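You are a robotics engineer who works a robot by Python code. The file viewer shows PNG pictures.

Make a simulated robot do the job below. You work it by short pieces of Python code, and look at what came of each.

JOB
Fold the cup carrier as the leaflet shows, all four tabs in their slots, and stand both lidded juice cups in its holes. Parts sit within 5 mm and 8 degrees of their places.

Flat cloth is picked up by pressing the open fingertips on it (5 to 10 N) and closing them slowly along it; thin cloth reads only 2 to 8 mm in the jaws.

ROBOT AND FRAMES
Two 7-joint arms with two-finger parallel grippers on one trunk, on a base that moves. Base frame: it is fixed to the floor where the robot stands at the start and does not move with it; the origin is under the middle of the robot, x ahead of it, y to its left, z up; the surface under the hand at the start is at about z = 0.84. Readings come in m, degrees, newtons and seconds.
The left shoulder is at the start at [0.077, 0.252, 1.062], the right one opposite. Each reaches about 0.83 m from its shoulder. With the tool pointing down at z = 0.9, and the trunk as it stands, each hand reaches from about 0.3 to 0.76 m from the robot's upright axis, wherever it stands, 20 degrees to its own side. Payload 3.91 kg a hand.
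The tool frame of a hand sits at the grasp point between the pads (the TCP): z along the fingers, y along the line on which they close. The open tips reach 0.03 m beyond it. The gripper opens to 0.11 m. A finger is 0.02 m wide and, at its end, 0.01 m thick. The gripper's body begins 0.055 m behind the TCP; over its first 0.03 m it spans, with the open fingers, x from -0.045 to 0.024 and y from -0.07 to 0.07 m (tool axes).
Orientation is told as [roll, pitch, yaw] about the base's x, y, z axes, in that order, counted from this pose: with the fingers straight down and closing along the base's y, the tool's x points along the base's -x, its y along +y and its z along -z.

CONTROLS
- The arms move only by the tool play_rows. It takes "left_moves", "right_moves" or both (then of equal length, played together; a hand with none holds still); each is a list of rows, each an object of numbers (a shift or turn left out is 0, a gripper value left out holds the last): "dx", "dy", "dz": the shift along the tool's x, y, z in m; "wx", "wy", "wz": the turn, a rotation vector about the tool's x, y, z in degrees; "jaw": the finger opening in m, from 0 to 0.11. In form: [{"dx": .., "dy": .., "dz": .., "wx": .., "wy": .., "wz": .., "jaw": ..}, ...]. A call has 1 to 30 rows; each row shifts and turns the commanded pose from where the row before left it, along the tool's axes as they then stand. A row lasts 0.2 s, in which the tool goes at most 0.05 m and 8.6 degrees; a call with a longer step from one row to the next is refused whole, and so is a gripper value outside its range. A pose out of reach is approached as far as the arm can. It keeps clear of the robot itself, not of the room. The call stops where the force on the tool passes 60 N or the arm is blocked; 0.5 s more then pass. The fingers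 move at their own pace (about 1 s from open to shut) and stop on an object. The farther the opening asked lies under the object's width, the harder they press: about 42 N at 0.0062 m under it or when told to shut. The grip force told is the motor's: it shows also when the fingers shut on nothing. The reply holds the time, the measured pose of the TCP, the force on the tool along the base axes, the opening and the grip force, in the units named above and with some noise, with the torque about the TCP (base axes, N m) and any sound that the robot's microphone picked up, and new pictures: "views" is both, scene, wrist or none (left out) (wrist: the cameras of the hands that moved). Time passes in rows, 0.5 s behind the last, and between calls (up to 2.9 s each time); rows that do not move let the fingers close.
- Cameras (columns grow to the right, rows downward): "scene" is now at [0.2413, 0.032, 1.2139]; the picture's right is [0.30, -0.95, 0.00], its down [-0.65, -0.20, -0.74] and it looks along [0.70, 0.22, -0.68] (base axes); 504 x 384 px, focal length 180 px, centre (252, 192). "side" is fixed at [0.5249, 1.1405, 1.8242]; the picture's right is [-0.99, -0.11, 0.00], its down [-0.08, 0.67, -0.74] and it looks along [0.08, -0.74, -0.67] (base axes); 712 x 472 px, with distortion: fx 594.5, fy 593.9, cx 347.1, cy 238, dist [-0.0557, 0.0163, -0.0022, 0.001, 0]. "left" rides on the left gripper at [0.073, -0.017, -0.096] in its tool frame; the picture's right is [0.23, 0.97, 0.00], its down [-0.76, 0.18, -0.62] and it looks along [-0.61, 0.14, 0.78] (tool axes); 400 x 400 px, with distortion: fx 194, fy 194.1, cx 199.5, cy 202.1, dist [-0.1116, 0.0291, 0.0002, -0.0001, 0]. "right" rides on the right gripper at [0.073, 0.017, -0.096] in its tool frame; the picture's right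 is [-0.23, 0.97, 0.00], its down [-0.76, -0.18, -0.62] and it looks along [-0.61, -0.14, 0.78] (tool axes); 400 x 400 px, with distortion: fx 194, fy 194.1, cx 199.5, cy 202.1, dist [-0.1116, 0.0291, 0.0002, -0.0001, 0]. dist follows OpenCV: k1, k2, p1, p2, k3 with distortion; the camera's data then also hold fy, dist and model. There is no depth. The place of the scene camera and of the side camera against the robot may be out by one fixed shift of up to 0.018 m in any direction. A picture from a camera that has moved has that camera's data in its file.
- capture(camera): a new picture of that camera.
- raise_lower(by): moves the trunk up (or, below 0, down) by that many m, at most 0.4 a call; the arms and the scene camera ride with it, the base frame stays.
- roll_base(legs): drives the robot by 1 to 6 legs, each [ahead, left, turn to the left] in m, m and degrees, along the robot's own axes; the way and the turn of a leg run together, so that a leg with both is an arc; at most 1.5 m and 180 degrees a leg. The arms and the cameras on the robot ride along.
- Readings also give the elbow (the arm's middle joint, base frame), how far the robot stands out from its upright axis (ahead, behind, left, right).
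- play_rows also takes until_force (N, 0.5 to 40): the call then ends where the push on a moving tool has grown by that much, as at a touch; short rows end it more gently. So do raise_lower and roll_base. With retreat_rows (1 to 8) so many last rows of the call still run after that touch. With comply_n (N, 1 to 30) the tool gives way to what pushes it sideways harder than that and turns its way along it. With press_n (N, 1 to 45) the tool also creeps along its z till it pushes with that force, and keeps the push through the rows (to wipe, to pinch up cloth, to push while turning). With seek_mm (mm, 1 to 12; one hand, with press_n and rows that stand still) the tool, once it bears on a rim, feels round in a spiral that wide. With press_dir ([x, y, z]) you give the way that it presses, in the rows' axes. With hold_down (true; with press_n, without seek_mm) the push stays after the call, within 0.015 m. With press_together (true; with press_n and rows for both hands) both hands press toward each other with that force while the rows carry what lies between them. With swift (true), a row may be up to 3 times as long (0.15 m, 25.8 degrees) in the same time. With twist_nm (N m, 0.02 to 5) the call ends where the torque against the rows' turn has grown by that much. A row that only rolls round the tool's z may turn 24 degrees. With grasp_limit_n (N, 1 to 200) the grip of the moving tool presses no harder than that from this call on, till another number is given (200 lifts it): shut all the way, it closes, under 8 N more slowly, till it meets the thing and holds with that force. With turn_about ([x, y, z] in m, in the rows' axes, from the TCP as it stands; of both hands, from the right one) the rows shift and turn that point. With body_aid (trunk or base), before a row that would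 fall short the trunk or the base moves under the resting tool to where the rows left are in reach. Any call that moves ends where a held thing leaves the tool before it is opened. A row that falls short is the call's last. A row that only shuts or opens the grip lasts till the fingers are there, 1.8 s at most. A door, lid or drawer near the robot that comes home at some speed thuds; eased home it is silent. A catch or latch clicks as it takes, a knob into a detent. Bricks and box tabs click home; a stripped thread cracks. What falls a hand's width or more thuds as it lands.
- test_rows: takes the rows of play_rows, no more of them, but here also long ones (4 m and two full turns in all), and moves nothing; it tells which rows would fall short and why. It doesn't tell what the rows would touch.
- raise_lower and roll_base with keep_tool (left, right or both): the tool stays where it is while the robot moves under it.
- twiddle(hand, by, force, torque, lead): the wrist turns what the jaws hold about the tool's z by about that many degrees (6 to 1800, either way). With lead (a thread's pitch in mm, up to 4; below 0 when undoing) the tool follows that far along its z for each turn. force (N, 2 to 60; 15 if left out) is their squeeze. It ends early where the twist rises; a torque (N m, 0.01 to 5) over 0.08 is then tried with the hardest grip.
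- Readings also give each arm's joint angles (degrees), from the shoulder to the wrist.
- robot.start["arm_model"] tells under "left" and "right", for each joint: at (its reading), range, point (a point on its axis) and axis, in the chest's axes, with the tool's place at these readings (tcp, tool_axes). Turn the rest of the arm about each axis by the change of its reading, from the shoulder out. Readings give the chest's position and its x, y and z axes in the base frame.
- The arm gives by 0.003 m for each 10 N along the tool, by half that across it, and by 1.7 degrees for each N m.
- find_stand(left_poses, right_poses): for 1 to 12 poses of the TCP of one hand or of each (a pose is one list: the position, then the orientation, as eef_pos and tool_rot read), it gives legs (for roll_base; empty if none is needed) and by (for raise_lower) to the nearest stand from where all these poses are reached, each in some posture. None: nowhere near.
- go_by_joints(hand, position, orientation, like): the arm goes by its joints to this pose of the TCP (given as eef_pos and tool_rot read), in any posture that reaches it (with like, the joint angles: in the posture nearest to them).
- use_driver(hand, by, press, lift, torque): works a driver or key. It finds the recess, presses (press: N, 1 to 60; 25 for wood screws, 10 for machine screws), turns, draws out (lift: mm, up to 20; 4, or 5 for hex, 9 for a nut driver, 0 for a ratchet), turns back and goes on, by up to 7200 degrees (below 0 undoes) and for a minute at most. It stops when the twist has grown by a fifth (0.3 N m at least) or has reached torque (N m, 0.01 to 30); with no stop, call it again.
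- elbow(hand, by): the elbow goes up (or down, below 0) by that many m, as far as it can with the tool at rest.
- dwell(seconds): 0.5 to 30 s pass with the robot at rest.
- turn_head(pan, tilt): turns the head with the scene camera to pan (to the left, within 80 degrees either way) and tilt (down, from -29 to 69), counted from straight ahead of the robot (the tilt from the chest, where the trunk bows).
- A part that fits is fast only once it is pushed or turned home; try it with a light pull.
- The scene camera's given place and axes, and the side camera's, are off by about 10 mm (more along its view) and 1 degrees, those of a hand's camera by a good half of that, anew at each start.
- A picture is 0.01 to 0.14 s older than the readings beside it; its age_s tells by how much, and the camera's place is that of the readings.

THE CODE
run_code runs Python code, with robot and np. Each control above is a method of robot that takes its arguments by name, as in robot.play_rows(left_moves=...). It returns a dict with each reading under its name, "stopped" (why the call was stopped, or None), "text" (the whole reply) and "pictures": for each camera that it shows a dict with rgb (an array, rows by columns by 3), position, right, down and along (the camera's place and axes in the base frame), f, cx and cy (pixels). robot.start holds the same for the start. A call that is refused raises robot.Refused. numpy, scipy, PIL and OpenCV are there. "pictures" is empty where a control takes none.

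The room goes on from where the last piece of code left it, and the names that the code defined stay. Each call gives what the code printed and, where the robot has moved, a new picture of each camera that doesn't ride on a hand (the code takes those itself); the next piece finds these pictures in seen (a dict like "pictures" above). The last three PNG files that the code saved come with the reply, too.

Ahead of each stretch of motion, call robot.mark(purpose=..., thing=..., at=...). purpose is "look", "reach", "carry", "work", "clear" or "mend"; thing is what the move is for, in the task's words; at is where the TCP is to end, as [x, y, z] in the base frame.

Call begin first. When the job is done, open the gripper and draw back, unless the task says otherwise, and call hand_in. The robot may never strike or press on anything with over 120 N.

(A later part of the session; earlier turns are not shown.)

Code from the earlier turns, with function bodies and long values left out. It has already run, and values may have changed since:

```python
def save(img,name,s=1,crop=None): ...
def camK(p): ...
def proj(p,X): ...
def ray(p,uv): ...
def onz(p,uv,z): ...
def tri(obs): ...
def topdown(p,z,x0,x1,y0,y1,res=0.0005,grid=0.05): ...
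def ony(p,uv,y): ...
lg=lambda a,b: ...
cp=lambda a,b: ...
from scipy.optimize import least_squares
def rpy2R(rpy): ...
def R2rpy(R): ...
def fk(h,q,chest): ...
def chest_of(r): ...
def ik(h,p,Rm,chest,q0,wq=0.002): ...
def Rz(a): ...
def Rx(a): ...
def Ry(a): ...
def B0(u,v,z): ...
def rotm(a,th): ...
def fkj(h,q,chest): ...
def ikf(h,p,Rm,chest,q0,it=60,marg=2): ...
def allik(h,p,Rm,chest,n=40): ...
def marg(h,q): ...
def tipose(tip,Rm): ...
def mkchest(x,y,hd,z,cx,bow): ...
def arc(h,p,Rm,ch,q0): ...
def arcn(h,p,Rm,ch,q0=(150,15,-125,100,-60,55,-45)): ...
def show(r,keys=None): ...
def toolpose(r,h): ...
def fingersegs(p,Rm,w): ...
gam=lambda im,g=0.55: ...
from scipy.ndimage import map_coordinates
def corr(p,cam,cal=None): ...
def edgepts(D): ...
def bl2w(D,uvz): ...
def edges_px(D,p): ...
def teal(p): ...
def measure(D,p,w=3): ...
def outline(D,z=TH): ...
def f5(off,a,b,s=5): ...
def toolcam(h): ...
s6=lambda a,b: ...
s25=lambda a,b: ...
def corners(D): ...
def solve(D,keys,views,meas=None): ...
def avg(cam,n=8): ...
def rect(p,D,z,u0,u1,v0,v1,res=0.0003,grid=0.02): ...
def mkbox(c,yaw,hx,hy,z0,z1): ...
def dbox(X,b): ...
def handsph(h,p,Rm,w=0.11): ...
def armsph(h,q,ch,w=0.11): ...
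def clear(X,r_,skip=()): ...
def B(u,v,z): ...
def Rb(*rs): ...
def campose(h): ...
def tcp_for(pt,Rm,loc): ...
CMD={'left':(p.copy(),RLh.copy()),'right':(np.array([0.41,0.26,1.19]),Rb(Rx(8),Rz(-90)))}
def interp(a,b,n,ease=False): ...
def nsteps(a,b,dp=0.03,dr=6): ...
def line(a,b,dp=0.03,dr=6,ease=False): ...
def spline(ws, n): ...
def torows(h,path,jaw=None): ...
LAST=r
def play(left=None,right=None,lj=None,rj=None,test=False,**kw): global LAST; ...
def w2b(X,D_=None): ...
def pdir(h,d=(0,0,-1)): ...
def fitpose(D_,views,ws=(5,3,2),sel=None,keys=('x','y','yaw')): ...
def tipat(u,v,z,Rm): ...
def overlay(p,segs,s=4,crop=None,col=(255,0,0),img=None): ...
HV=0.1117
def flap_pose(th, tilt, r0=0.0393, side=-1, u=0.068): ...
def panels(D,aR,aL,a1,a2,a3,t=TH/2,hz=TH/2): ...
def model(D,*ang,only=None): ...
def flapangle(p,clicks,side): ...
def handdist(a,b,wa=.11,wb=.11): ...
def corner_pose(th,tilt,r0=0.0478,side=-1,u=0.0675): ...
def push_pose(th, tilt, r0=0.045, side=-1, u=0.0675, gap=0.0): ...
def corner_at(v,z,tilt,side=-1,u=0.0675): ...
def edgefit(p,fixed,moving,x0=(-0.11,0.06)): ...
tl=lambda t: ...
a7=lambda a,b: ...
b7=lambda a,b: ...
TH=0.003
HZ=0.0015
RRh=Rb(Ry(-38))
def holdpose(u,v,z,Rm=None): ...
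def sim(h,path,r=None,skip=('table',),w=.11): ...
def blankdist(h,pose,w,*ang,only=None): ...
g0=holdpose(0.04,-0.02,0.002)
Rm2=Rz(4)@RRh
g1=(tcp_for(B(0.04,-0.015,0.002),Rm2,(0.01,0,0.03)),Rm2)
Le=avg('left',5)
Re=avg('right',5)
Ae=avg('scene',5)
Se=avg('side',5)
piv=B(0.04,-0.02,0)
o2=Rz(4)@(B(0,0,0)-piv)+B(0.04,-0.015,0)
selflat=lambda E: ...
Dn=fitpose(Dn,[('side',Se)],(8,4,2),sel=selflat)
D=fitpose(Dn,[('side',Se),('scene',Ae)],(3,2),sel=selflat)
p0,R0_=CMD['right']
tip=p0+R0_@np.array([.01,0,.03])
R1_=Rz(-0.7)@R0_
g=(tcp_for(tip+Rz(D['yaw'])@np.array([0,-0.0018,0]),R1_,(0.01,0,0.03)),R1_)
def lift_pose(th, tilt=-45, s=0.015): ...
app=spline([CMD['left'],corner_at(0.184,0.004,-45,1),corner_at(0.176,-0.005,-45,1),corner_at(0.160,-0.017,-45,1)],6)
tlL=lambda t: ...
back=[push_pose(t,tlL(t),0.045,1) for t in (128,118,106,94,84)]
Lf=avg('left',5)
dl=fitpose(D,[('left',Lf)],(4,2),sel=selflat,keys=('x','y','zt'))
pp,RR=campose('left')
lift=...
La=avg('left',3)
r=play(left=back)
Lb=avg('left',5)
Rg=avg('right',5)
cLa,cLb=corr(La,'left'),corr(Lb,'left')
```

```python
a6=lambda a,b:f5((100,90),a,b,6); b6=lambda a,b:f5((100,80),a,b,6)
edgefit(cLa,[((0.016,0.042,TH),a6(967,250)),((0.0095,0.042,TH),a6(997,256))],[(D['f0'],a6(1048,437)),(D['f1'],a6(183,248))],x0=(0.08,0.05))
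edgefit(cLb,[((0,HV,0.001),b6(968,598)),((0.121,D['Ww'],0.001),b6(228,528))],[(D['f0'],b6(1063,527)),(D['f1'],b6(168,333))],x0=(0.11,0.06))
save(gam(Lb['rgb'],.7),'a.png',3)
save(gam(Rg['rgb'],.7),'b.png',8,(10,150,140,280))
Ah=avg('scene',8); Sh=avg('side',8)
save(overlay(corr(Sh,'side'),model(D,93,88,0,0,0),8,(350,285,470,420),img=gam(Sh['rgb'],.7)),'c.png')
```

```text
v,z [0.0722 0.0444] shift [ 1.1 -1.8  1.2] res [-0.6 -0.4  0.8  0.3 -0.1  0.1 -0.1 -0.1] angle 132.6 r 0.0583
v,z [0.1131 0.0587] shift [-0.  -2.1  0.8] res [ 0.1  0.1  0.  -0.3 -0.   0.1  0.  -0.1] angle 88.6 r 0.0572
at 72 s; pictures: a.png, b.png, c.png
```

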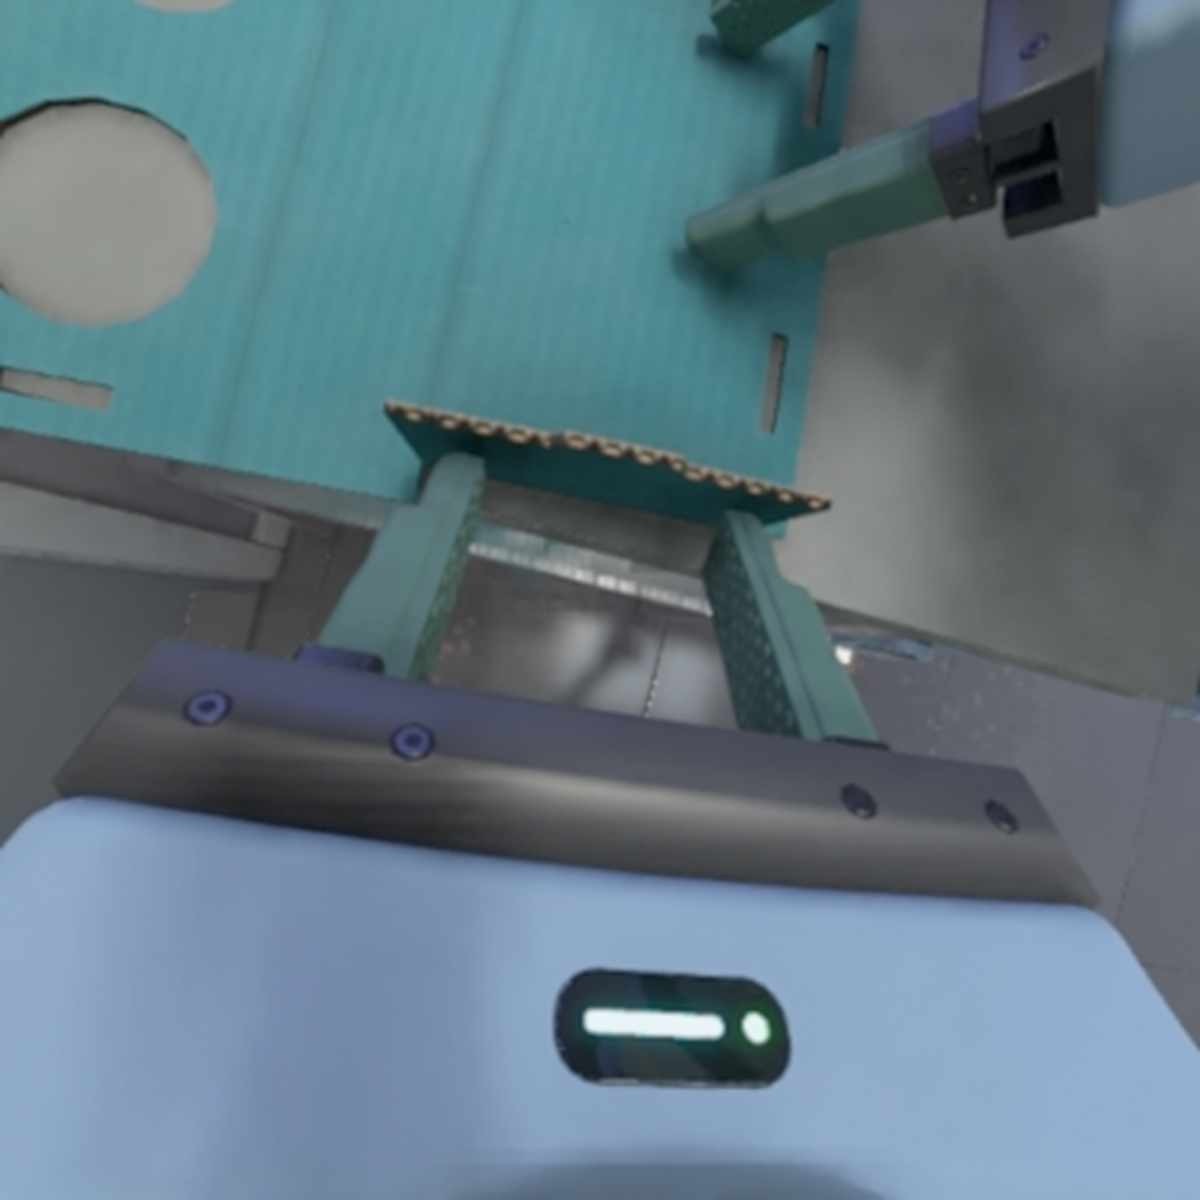

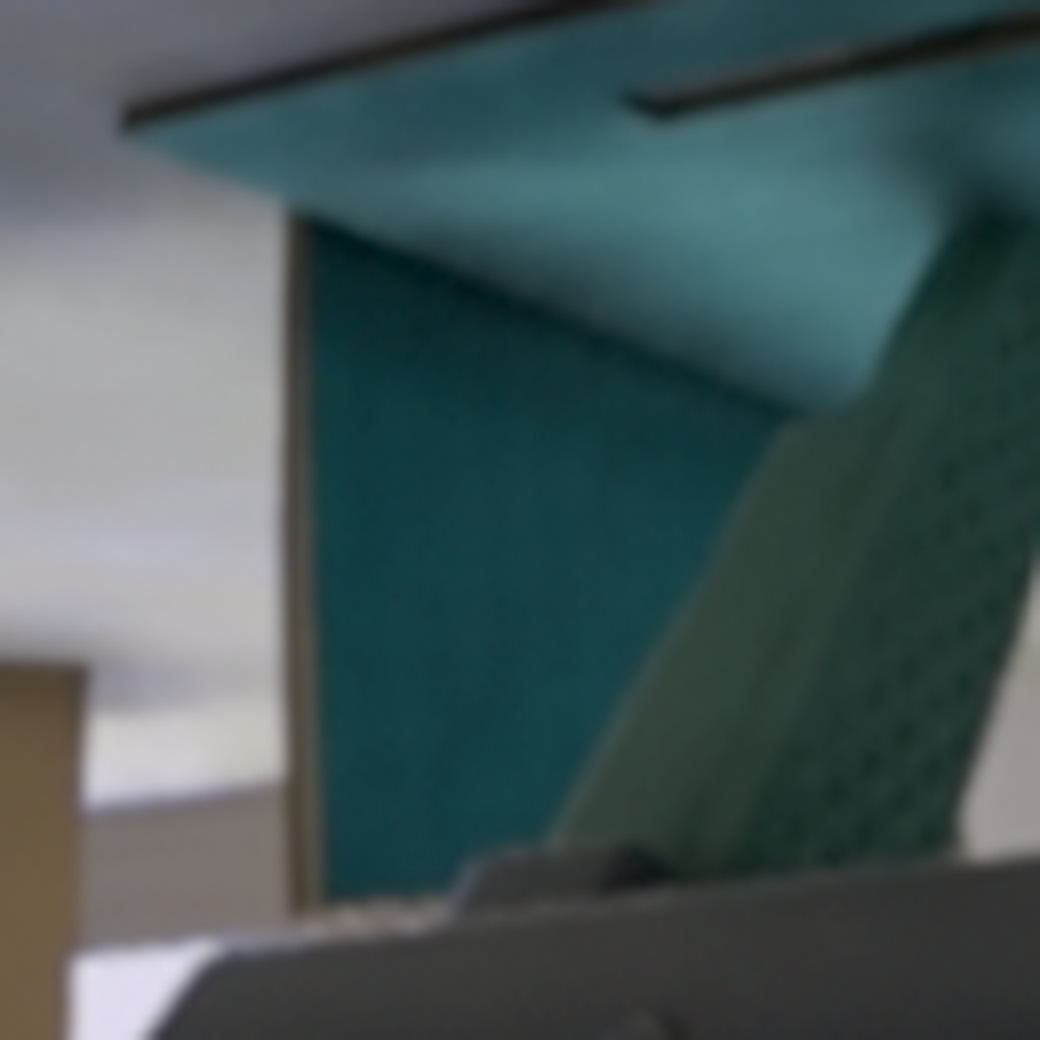

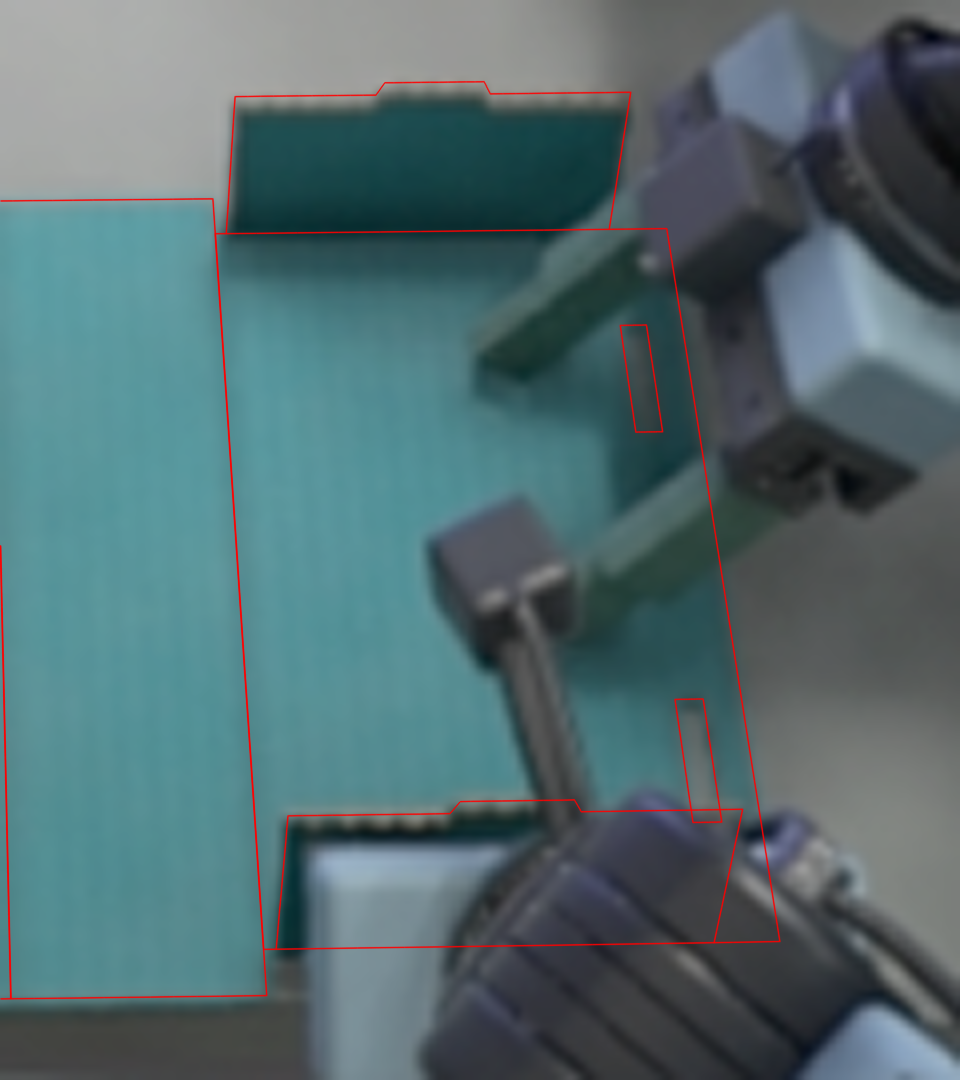

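```python
cRg=corr(Rg,'right'); g8=lambda a,b:f5((10,150),a,b,8)
def onu(p,uv,u):
    c,v=ray(p,uv); cb=w2b(c); vb=v@Rz(D['yaw']); return cb+vb*((u-cb[0])/vb[:,0])[:,None]
# shift the camera so the base's front corner and slot agree
def shiftcam(p,fixed,sd=0.002):
    def f(x):
        q=dict(p); q['position']=p['position']+x
        return np.r_[np.concatenate([(proj(q,bl2w(D,np.array(X)))-uv)/0.5 for X,uv in fixed]),x/sd]
    s=least_squares(f,np.zeros(3),x_scale=.001); q=dict(p); q['position']=p['position']+s.x; print('shift',(s.x*1000).round(1),(s.fun[:-3]*.5).round(1)); return q
q=shiftcam(cRg,[((0,-HV,TH),g8(120,132)),((0.016,-0.077,TH),g8(655,122)),((0.016,0.042,TH),f5((0,60),1014,238,3.5)),((0.016,0.077,TH),f5((0,60),1220,203,3.5))])
print(onu(q,[g8(312,225),g8(316,500),g8(325,890),g8(287,215),g8(283,500),g8(291,900),g8(326,900)],D['f0']))
print(onu(q,[f5((0,60),1124,398,3.5),f5((0,60),1175,577,3.5)],D['f1']))
q=shiftcam(cLb,[((0,HV,0.001),b6(968,598)),((0.121,D['Ww'],0.001),b6(228,528))])
im,raw,us,vs=rect(q,D,TH,-0.01,0.27,0.035,0.135,0.0002,0.01); save(np.rot90(im),'a.png')
q=shiftcam(corr(Le,'left'),[((0,HV,TH),s25(694,264)),((D['f1'],HV+D['Hf'],TH),s25(351,335))])
im,raw,us,vs=rect(q,D,TH,-0.01,0.27,0.035,0.135,0.0002,0.01); save(np.rot90(im),'b.png')
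```

```text
shift [-1.4 -1.4 -0. ] [-1.2  0.1  1.5  0.  -0.  -0.5 -0.3  0.5]
[[ 0.0156 -0.1095  0.0051]
 [ 0.0156 -0.1077  0.0282]
 [ 0.0156 -0.106   0.0575]
 [ 0.0156 -0.1121  0.0037]
 [ 0.0156 -0.1108  0.0277]
 [ 0.0156 -0.109   0.0579]
 [ 0.0156 -0.1059  0.0582]]
[[0.1195 0.1112 0.0034]
 [0.1195 0.1108 0.0594]]
shift [-0.1 -2.2  0.8] [ 0.   0.1  0.  -0.2]
shift [1.3 0.4 0.7] [ 0.2  1.  -0.3 -0.9]
at 72 s; pictures: a.png, b.png
```

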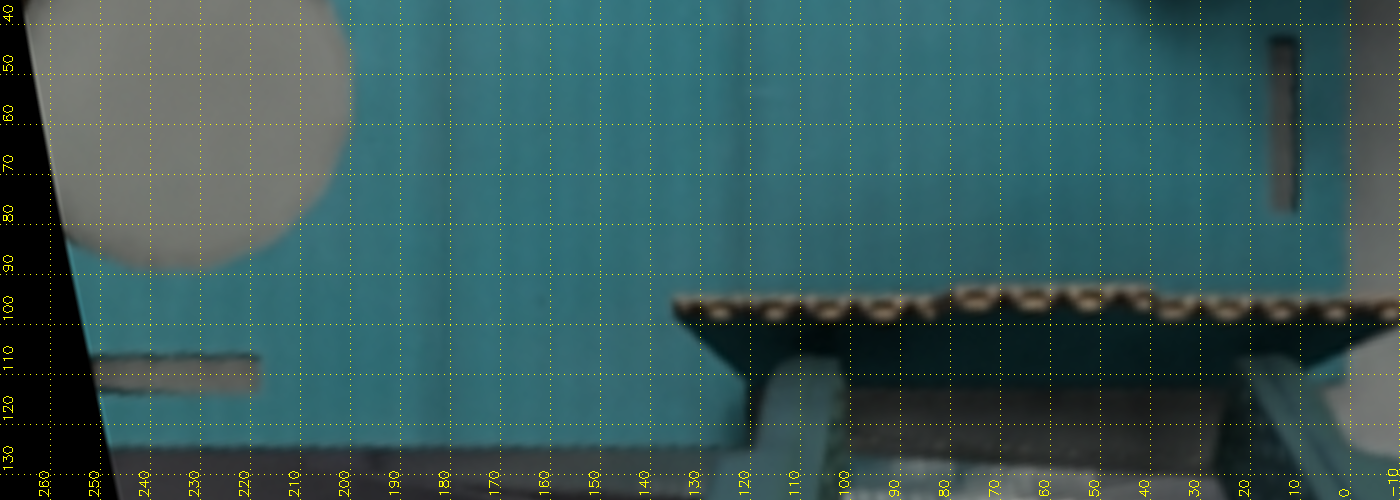

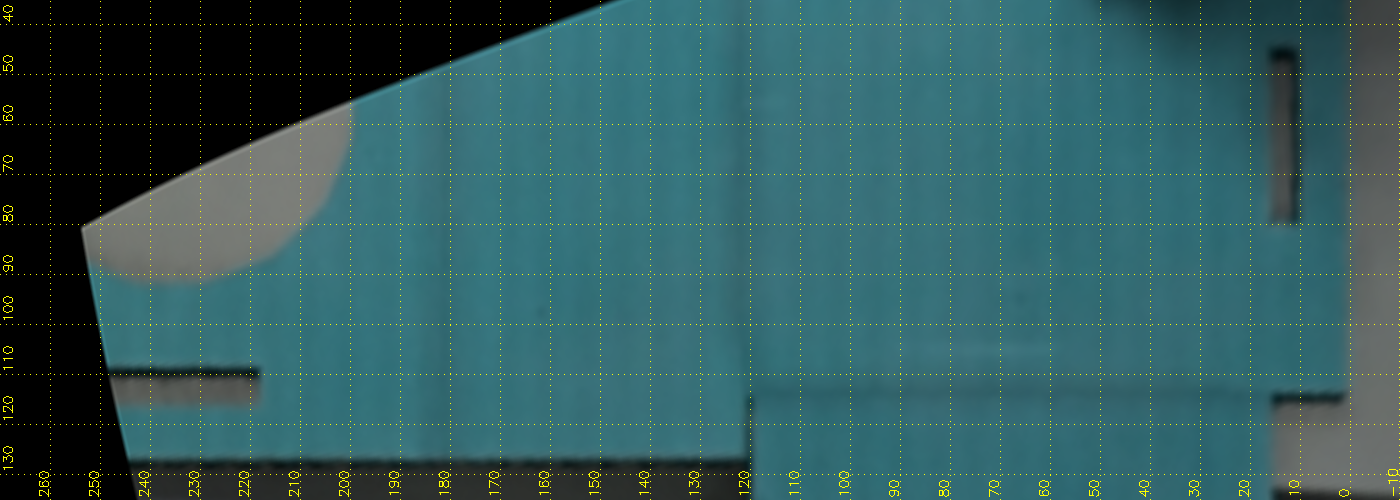

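```python
push=[push_pose(t,tlL(t),0.045,1) for t in (93,106,118,126,131,133,133.6)]
back=[push_pose(t,tlL(t),0.045,1) for t in (129,119,106,94,84)]
r=play(left=push+[push[-1]]*2+back)
Lb2=avg('left',5); cLb2=corr(Lb2,'left')
save(overlay(cLb2,model(D,93,91,0,0,0,only=('L','base','back')),6,(100,80,320,210),img=gam(Lb2['rgb'],.7)),'b.png')
```

```text
left at [0.4671 0.5363 0.8996] err mm [-2.1  0.5 -1.8] rot [-0.1 -0.2  0.2] F [-0.5, 0.0, 0.1] T [-0.01, 0.02, 0.01] w 0.06 0.0 elb [0.2259, 0.8571, 1.107] q [100.7, 65.5, -90.1, 110.7, -71.5, 49.7, -49.0]
  | right_still pressing with: 24
  | left joints allow a turn about the tool's z of: [120.0, -240.0]
at 75 s; pictures: scene, side, b.png
```

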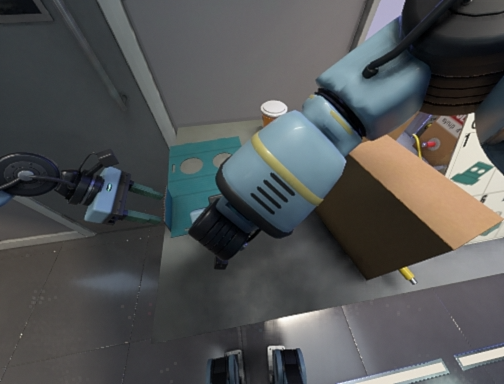

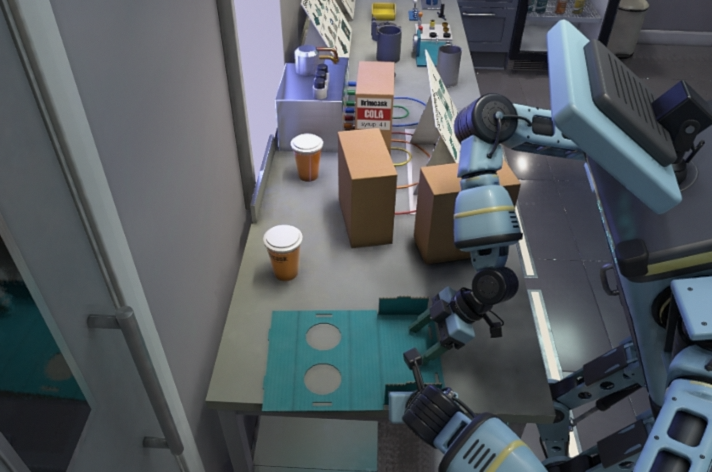

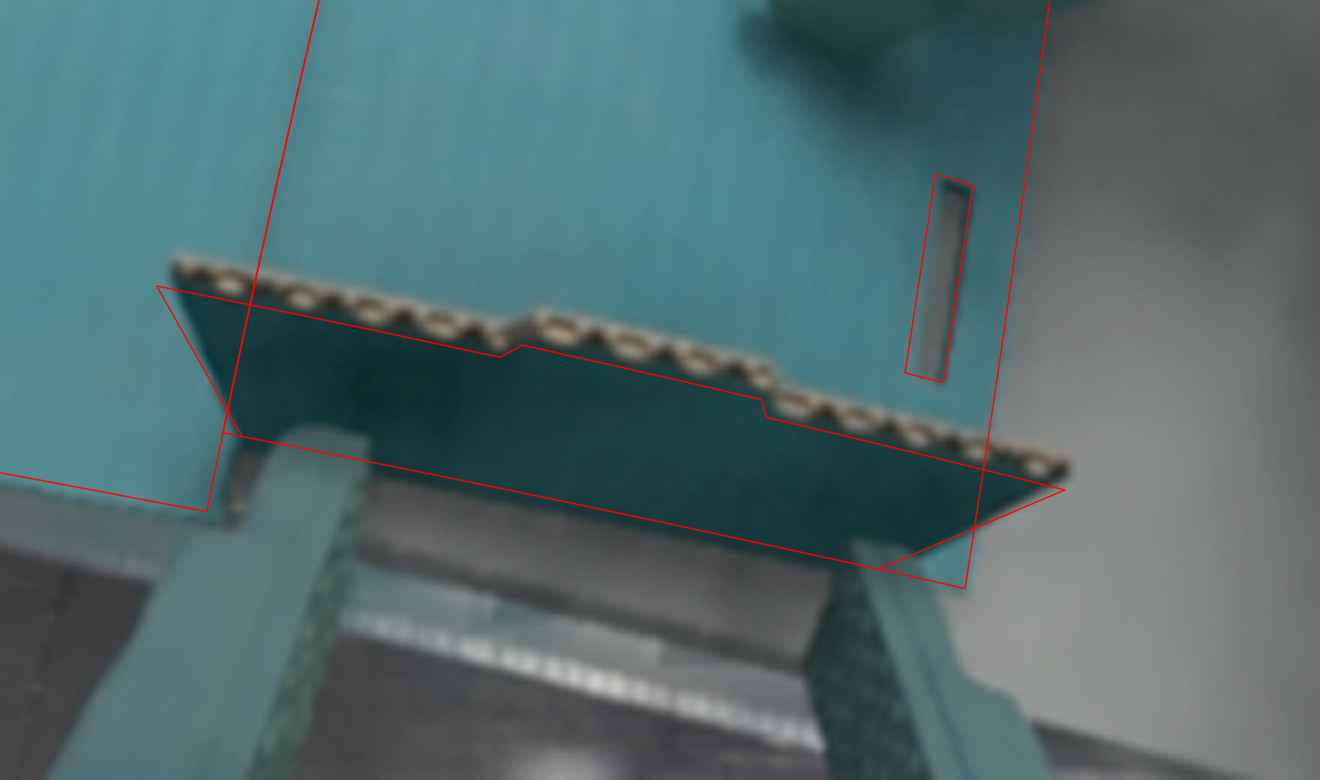

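```python
edgefit(cLb2,[((0,HV,0.001),b6(963,598)),((0.121,D['Ww'],0.001),b6(221,528))],[(D['f0'],b6(1069,469)),(D['f1'],b6(171,265))],x0=(0.11,0.06))
Rg2=avg('right',5)
save(np.hstack([gam(Rg['rgb'],.7)[90:250,290:400],gam(Rg2['rgb'],.7)[90:250,290:400]]),'a.png',6)
```

```text
v,z [0.1062 0.0594] shift [ 0.9 -1.5  1. ] res [ 0.1  0.2 -0.1 -0.4 -0.   0.   0.  -0. ] angle 95.4 r 0.0581
at 75 s; pictures: a.png
```

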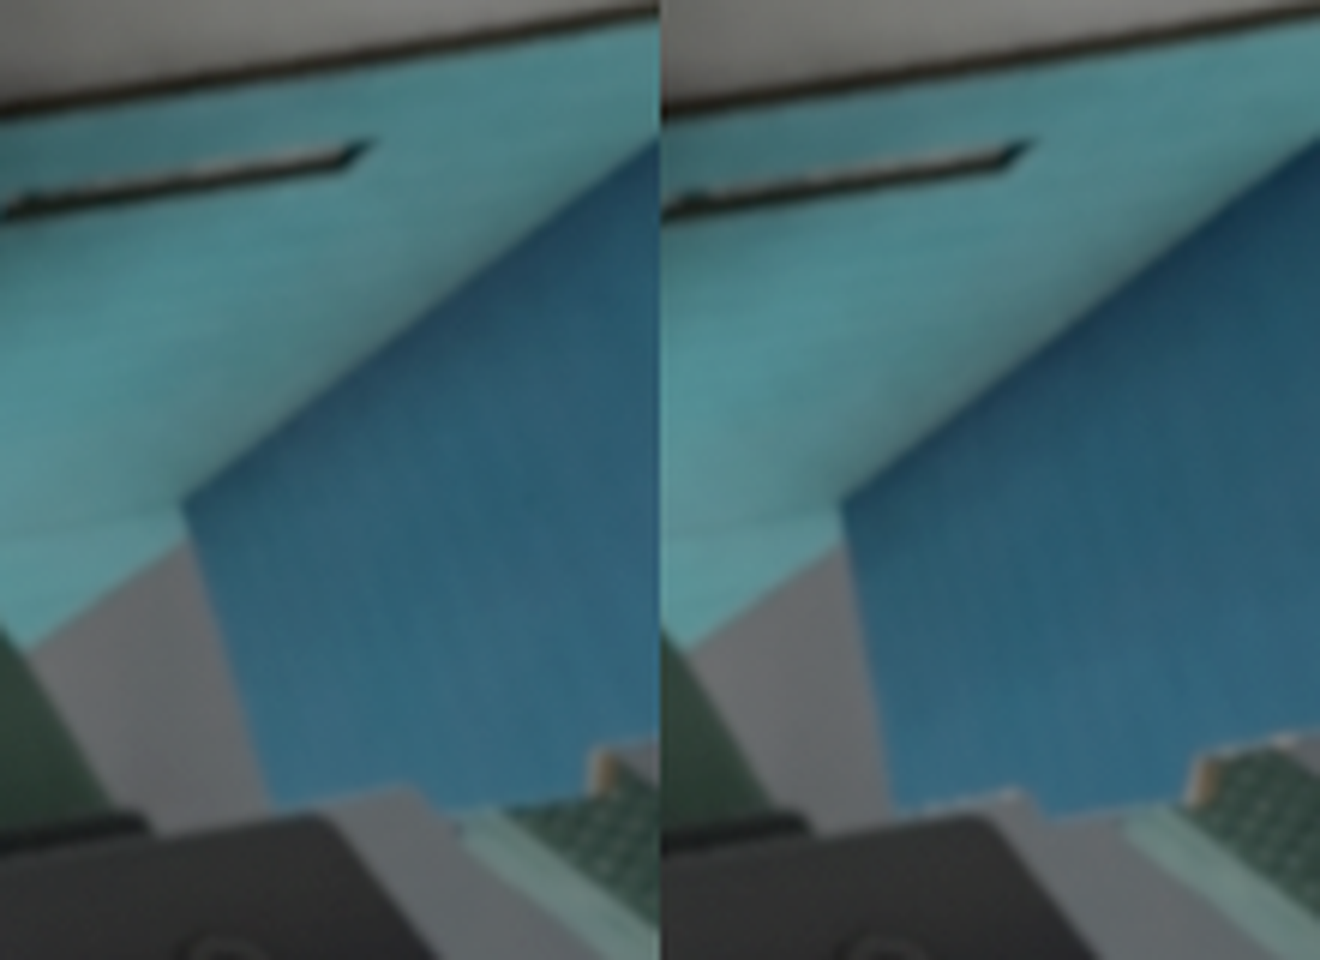

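```python
HM=0.1105
def pull_pose(th,tilt=25,s=0.018,u=0.0675):
    # left flap's top edge against the fingers' lower (-x) faces
    t=np.radians(th); a=np.radians(tilt); Rm=Rb(Rx(-tilt),Rz(90))
    v=HM+0.058*np.cos(t)-0.0015*np.sin(t); z=0.0012+0.058*np.sin(t)+0.0015*np.cos(t)
    return (tcp_for(B(u,v-s*np.sin(a),z-s*np.cos(a)),Rm,(-0.01,0,0.03)),Rm)
def lowcorner(v,z,tilt,u=0.0675):
    Rm=Rb(Rx(-tilt),Rz(90)); return (tcp_for(B(u,v,z),Rm,(-0.01,0,0.03)),Rm)
pp,RR=CMD['left']; print(w2b(pp+RR@np.array([-.01,0,.03])))
over=spline([CMD['left'],lowcorner(0.137,0.062,34),lowcorner(0.122,0.072,30),lowcorner(0.096,0.068,26),pull_pose(101)],7)
pull=[pull_pose(t) for t in (90,77,68,66,66,66,70,82,95,101)]
print(np.round([handdist(a,CMD['right'],.06,.075) for a in over+pull],3))
print(np.round([blankdist('left',b,.06,93,95,0,0,0,only=('L',)) for b in over],3))
robot.mark(purpose="mend",thing="cup carrier's left end flap: set upright",at=pull[-1][0].tolist())
r=play(left=over+pull)
def edgeang(p,side):
    """lean of a flap's edge seen from the holding hand's camera"""
    q=corr(p,'right'); T,Y=teal(p); u=D['f1'] if side>0 else D['f0']; out=[]
    for z in np.arange(0.016,0.054,0.002):
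        vs_=side*np.arange(0.095,0.125,0.0001); uv=proj(q,bl2w(D,np.c_[np.full(len(vs_),u),vs_,np.full(len(vs_),z)]))
        f=p['f32']; sig=map_coordinates(f[...,2]-f[...,0],uv[:,::-1].T,order=1)
        m=(sig[:30].mean()+sig[-30:].mean())/2; k=np.where(np.diff(np.sign(sig-m))!=0)[0]
        if len(k): out.append((z,abs(vs_[k[0]])))
    out=np.array(out); c=np.polyfit(out[:,0],out[:,1],1); return round(90-np.degrees(np.arctan(c[0])),1),round(np.polyval(c,0.058),4)
Rg3=avg('right',5); Lb3=avg('left',5); cLb3=corr(Lb3,'left')
print([edgeang(p_,1) for p_ in (Rg,Rg2,Rg3)],[edgeang(p_,-1) for p_ in (Rg,Rg2,Rg3)])
save(overlay(cLb3,model(D,93,91,0,0,0,only=('L','base','back')),5,(90,110,330,270),img=gam(Lb3['rgb'],.7)),'b.png')
save(np.hstack([gam(p_['rgb'],.7)[90:250,310:400] for p_ in (Rg,Rg2,Rg3)]),'a.png',5)
```

```text
[0.0675 0.1333 0.0334]
[0.084 0.08  0.067 0.053 0.041 0.04  0.045 0.054 0.066 0.075 0.077 0.077 0.077 0.073 0.062 0.05  0.045]
[0.016 0.022 0.02  0.015 0.016 0.013 0.008]
left at [0.4734 0.4852 0.9109] err mm [-2.3 -0.3 -0.6] rot [ 0.1 -0.1  0.1] F [-0.3, 0.1, -0.8] T [0.01, -0.06, 0.02] w 0.06 0.1 elb [0.2889, 0.8103, 1.1263] q [109.6, 53.0, -94.7, 112.0, -86.1, 59.8, -26.0]
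  | right_still pressing with: 24
  | left joints allow a turn about the tool's z of: [140.0, -200.0]
[(np.float64(89.9), np.float64(0.1103)), (np.float64(89.6), np.float64(0.1073)), (np.float64(75.7), np.float64(0.1201))] [(np.float64(94.4), np.float64(0.1026)), (np.float64(94.5), np.float64(0.1022)), (np.float64(94.5), np.float64(0.1022))]
at 79 s; pictures: scene, side, b.png, a.png
```

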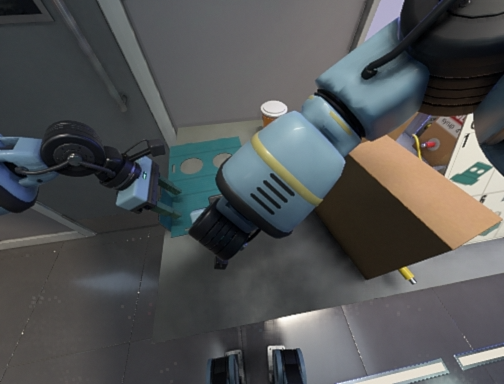

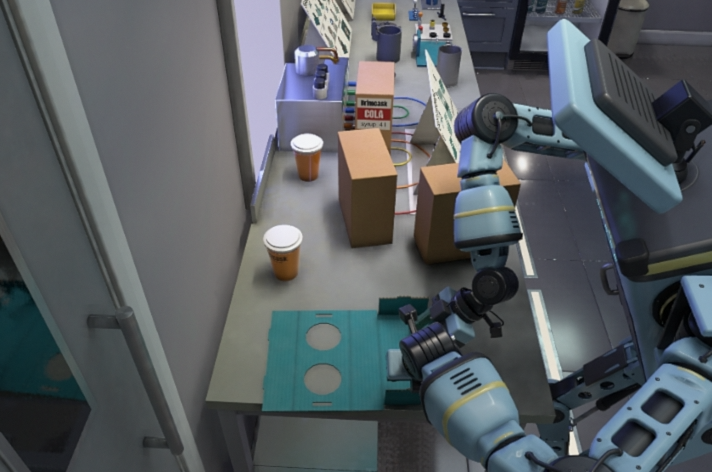

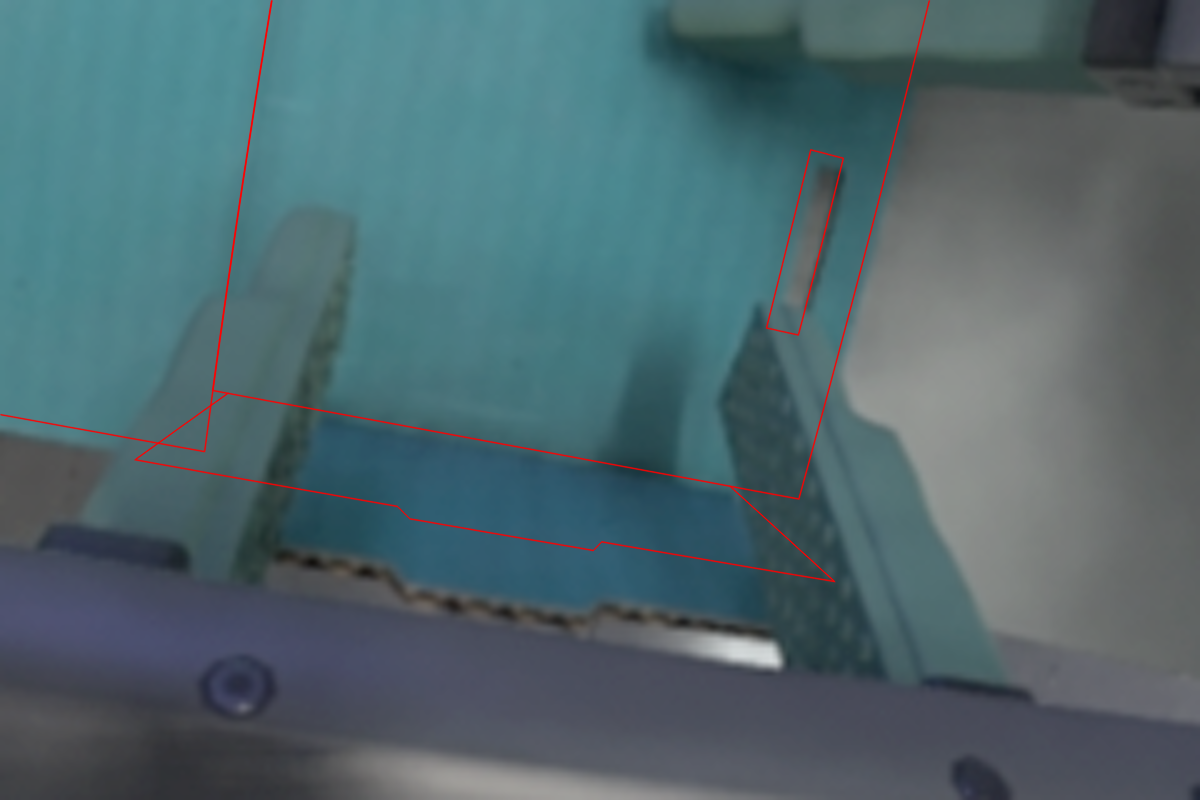

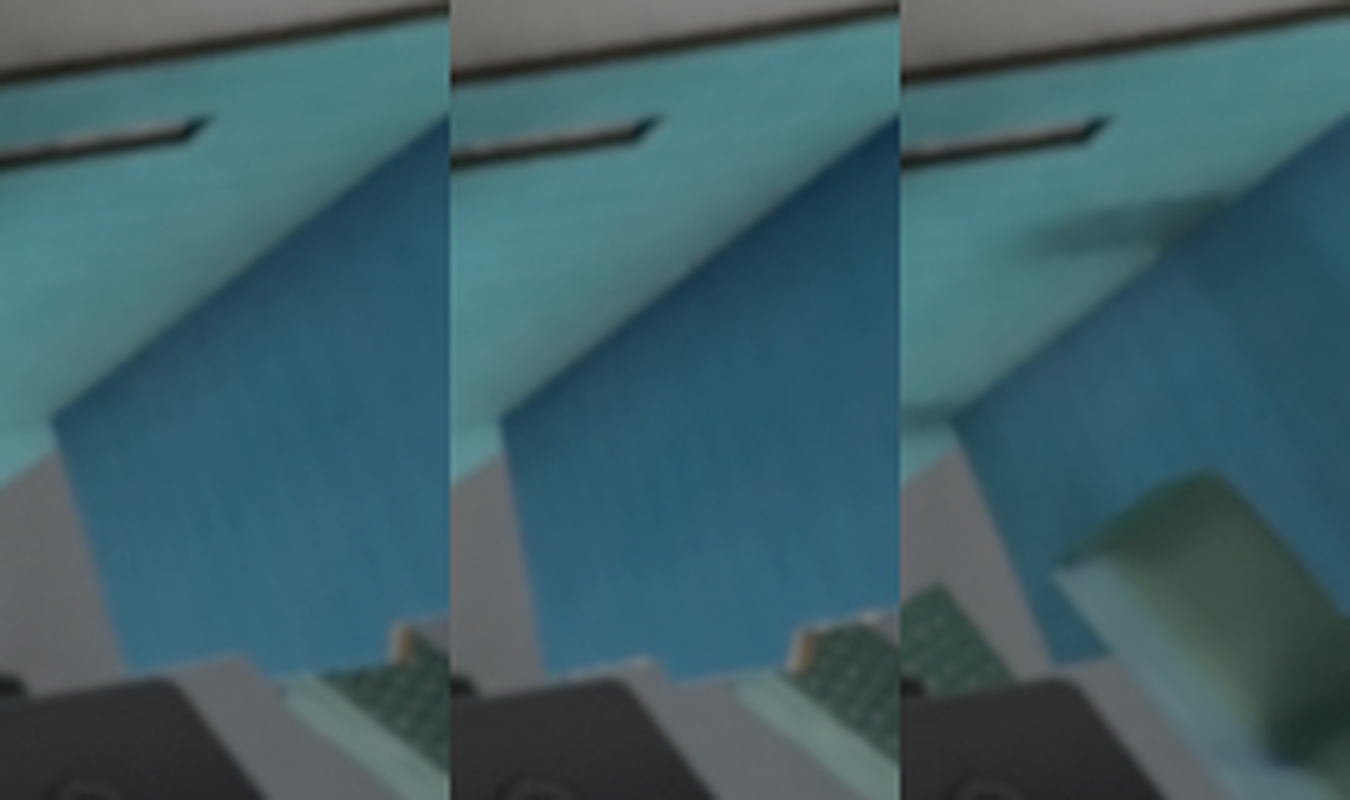

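```python
Rx_=Rb(Ry(12),Rx(-32),Rz(90))
def xpose(v,z,u=0.102): return (tcp_for(B(u,v,z),Rx_,(0.01,0,0.03)),Rx_)
cross=spline([CMD['left'],(tcp_for(B(0.095,0.04,0.055),Rb(Ry(7),Rx(-30),Rz(90)),(0.01,0,0.03)),Rb(Ry(7),Rx(-30),Rz(90))),xpose(-0.05,0.055),xpose(-0.099,0.053)],11)
print(np.round([handdist(a,CMD['right'],.03,.075) for a in cross],3))
print(np.round([blankdist('left',b,.03,93,81,0,0,0,only=('L',)) for b in cross],3))
q=np.array(LAST['left_joint angles']); ch=chest_of(LAST); Y,r2=armsph('right',np.array(LAST['right_joint angles']),ch,.075)
for p_,R_ in cross:
    q,ok,pts=ikf('left',p_,R_,ch,q); X,r1=armsph('left',q,ch,.03); print(ok,round(marg('left',q)),round((np.linalg.norm(X[:,None]-Y[None],axis=2)-r1[:,None]-r2[None]).min(),3),end=' | ')
play(left=cross,test=True)
```

```text
[0.044 0.042 0.04  0.037 0.037 0.034 0.027 0.025 0.026 0.023 0.023]
[0.029 0.041 0.043 0.045 0.05  0.059 0.071 0.084 0.098 0.112 0.125]
True 38 0.044 | True 43 0.042 | True 46 0.04 | True 48 0.038 | True 50 0.037 | True 52 0.034 | True 54 0.027 | True 54 0.025 | True 53 0.026 | True 50 0.023 | True 48 0.023 | every row is in reach
at 79 s; pictures: scene, side
```

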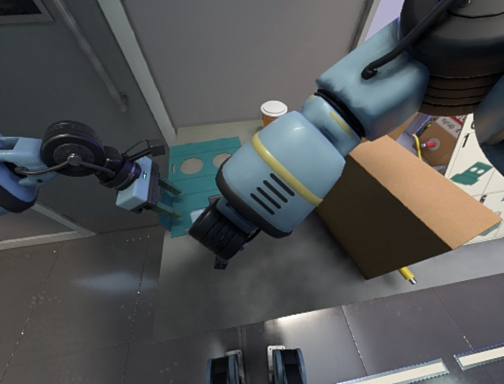

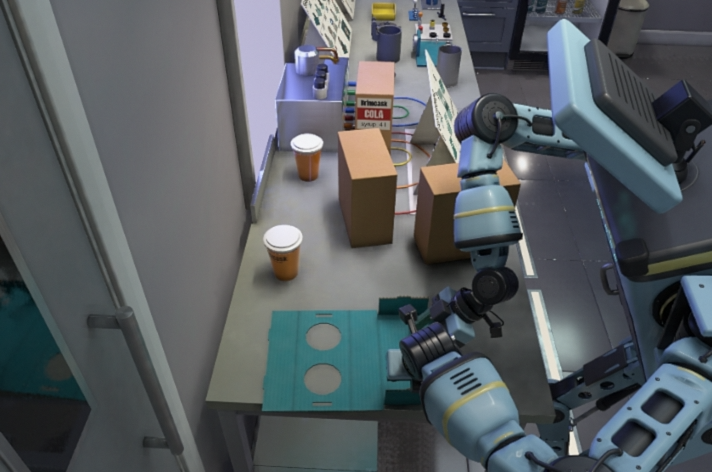

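```python
Rx_=Rb(Ry(17),Rx(-32),Rz(90)); Rmid=Rb(Ry(10),Rx(-30),Rz(90))
cross=spline([CMD['left'],(tcp_for(B(0.095,0.04,0.055),Rmid,(0.01,0,0.03)),Rmid),xpose(-0.05,0.055),xpose(-0.096,0.052)],10)
cross+=[xpose(-0.102,0.052),xpose(-0.1055,0.052),xpose(-0.1075,0.052),xpose(-0.1075,0.052)]
print(np.round([handdist(a,CMD['right'],.03,.075) for a in cross],3))
robot.mark(purpose="mend",thing="cup carrier's right end flap: set upright",at=cross[-1][0].tolist())
r=play(left=cross,lj=0.0)
Rg4=avg('right',5); Lx=avg('left',5); print(edgeang(Rg4,-1),edgeang(Rg4,1),r['right_force'])
save(overlay(corr(Lx,'left'),model(D,91,81,0,0,0),2.5,img=gam(Lx['rgb'],.7)),'b.png')
save(gam(Rg4['rgb'],.7),'a.png',3.5,(0,60,400,290))
```

```text
[0.045 0.043 0.041 0.039 0.039 0.038 0.032 0.032 0.031 0.029 0.03  0.031 0.03  0.03 ]
left at [0.5373 0.314  0.9088] err mm [-1.3 -1.  -1. ] rot [ 0.  -0.1 -0.2] F [-0.1, 0.6, 1.0] T [0.01, -0.01, -0.02] w 0.0 32.4 elb [0.3802, 0.6584, 1.0943] q [106.3, 21.8, -90.4, 77.7, -67.2, 63.6, -29.9]
  | right_still pressing with: 24
  | left joints allow a turn about the tool's z of: [140.0, -240.0]
(np.float64(91.6), np.float64(0.1058)) (np.float64(83.8), np.float64(0.1163)) [1.0, -2.8, 22.2]
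at 82 s; pictures: scene, side, b.png, a.png
```

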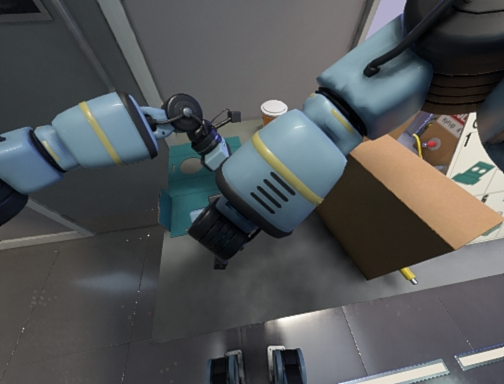

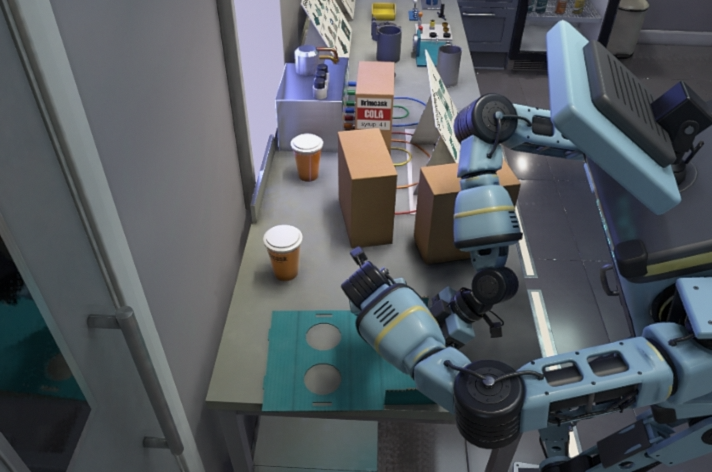

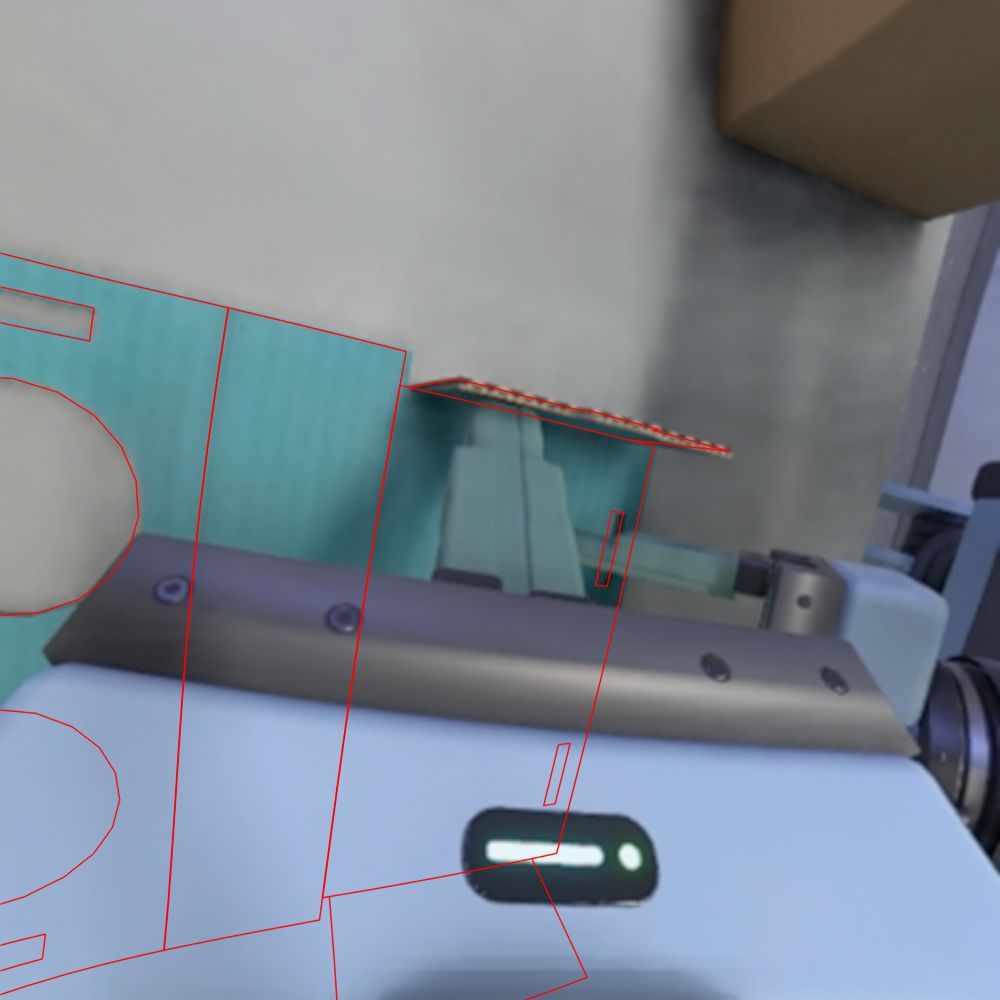

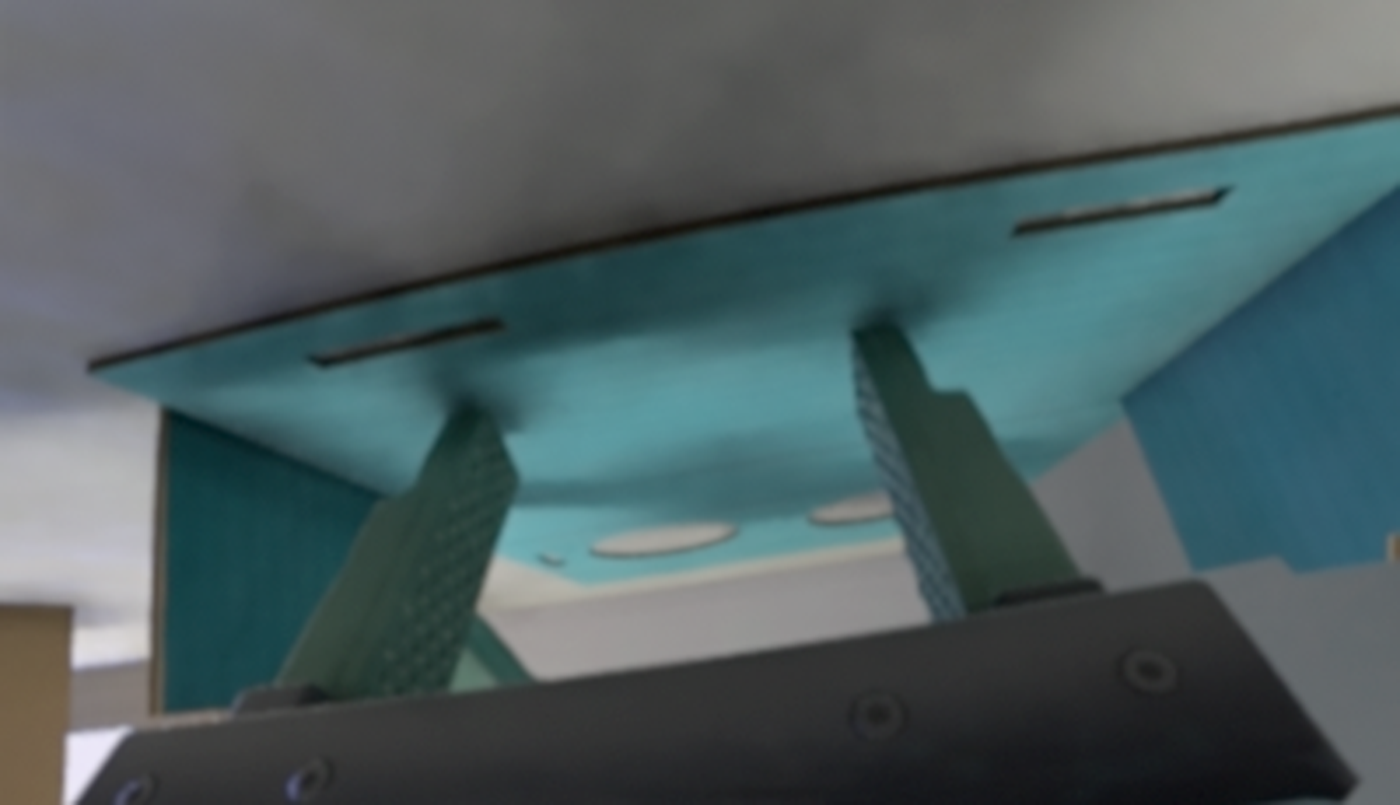

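```python
r=play(left=[xpose(-0.101,0.053),xpose(-0.088,0.056)])
Rg5=avg('right',5); print(edgeang(Rg5,-1))
Lx2=avg('left',5); save(overlay(corr(Lx2,'left'),model(D,91,81,0,0,0),6,(100,90,320,220),img=gam(Lx2['rgb'],.7)),'b.png')
```

```text
left at [0.5354 0.3343 0.9119] err mm [-0.6 -0.1 -1.9] rot [-0.  -0.1 -0.2] F [-0.6, 0.1, 0.6] T [0.01, 0.0, 0.0] w 0.0 32.3 elb [0.375, 0.678, 1.0978] q [106.5, 24.9, -90.0, 80.1, -67.0, 64.2, -30.4]
  | right_still pressing with: 24
  | left joints allow a turn about the tool's z of: [140.0, -240.0]
(np.float64(91.3), np.float64(0.106))
at 83 s; pictures: scene, side, b.png
```

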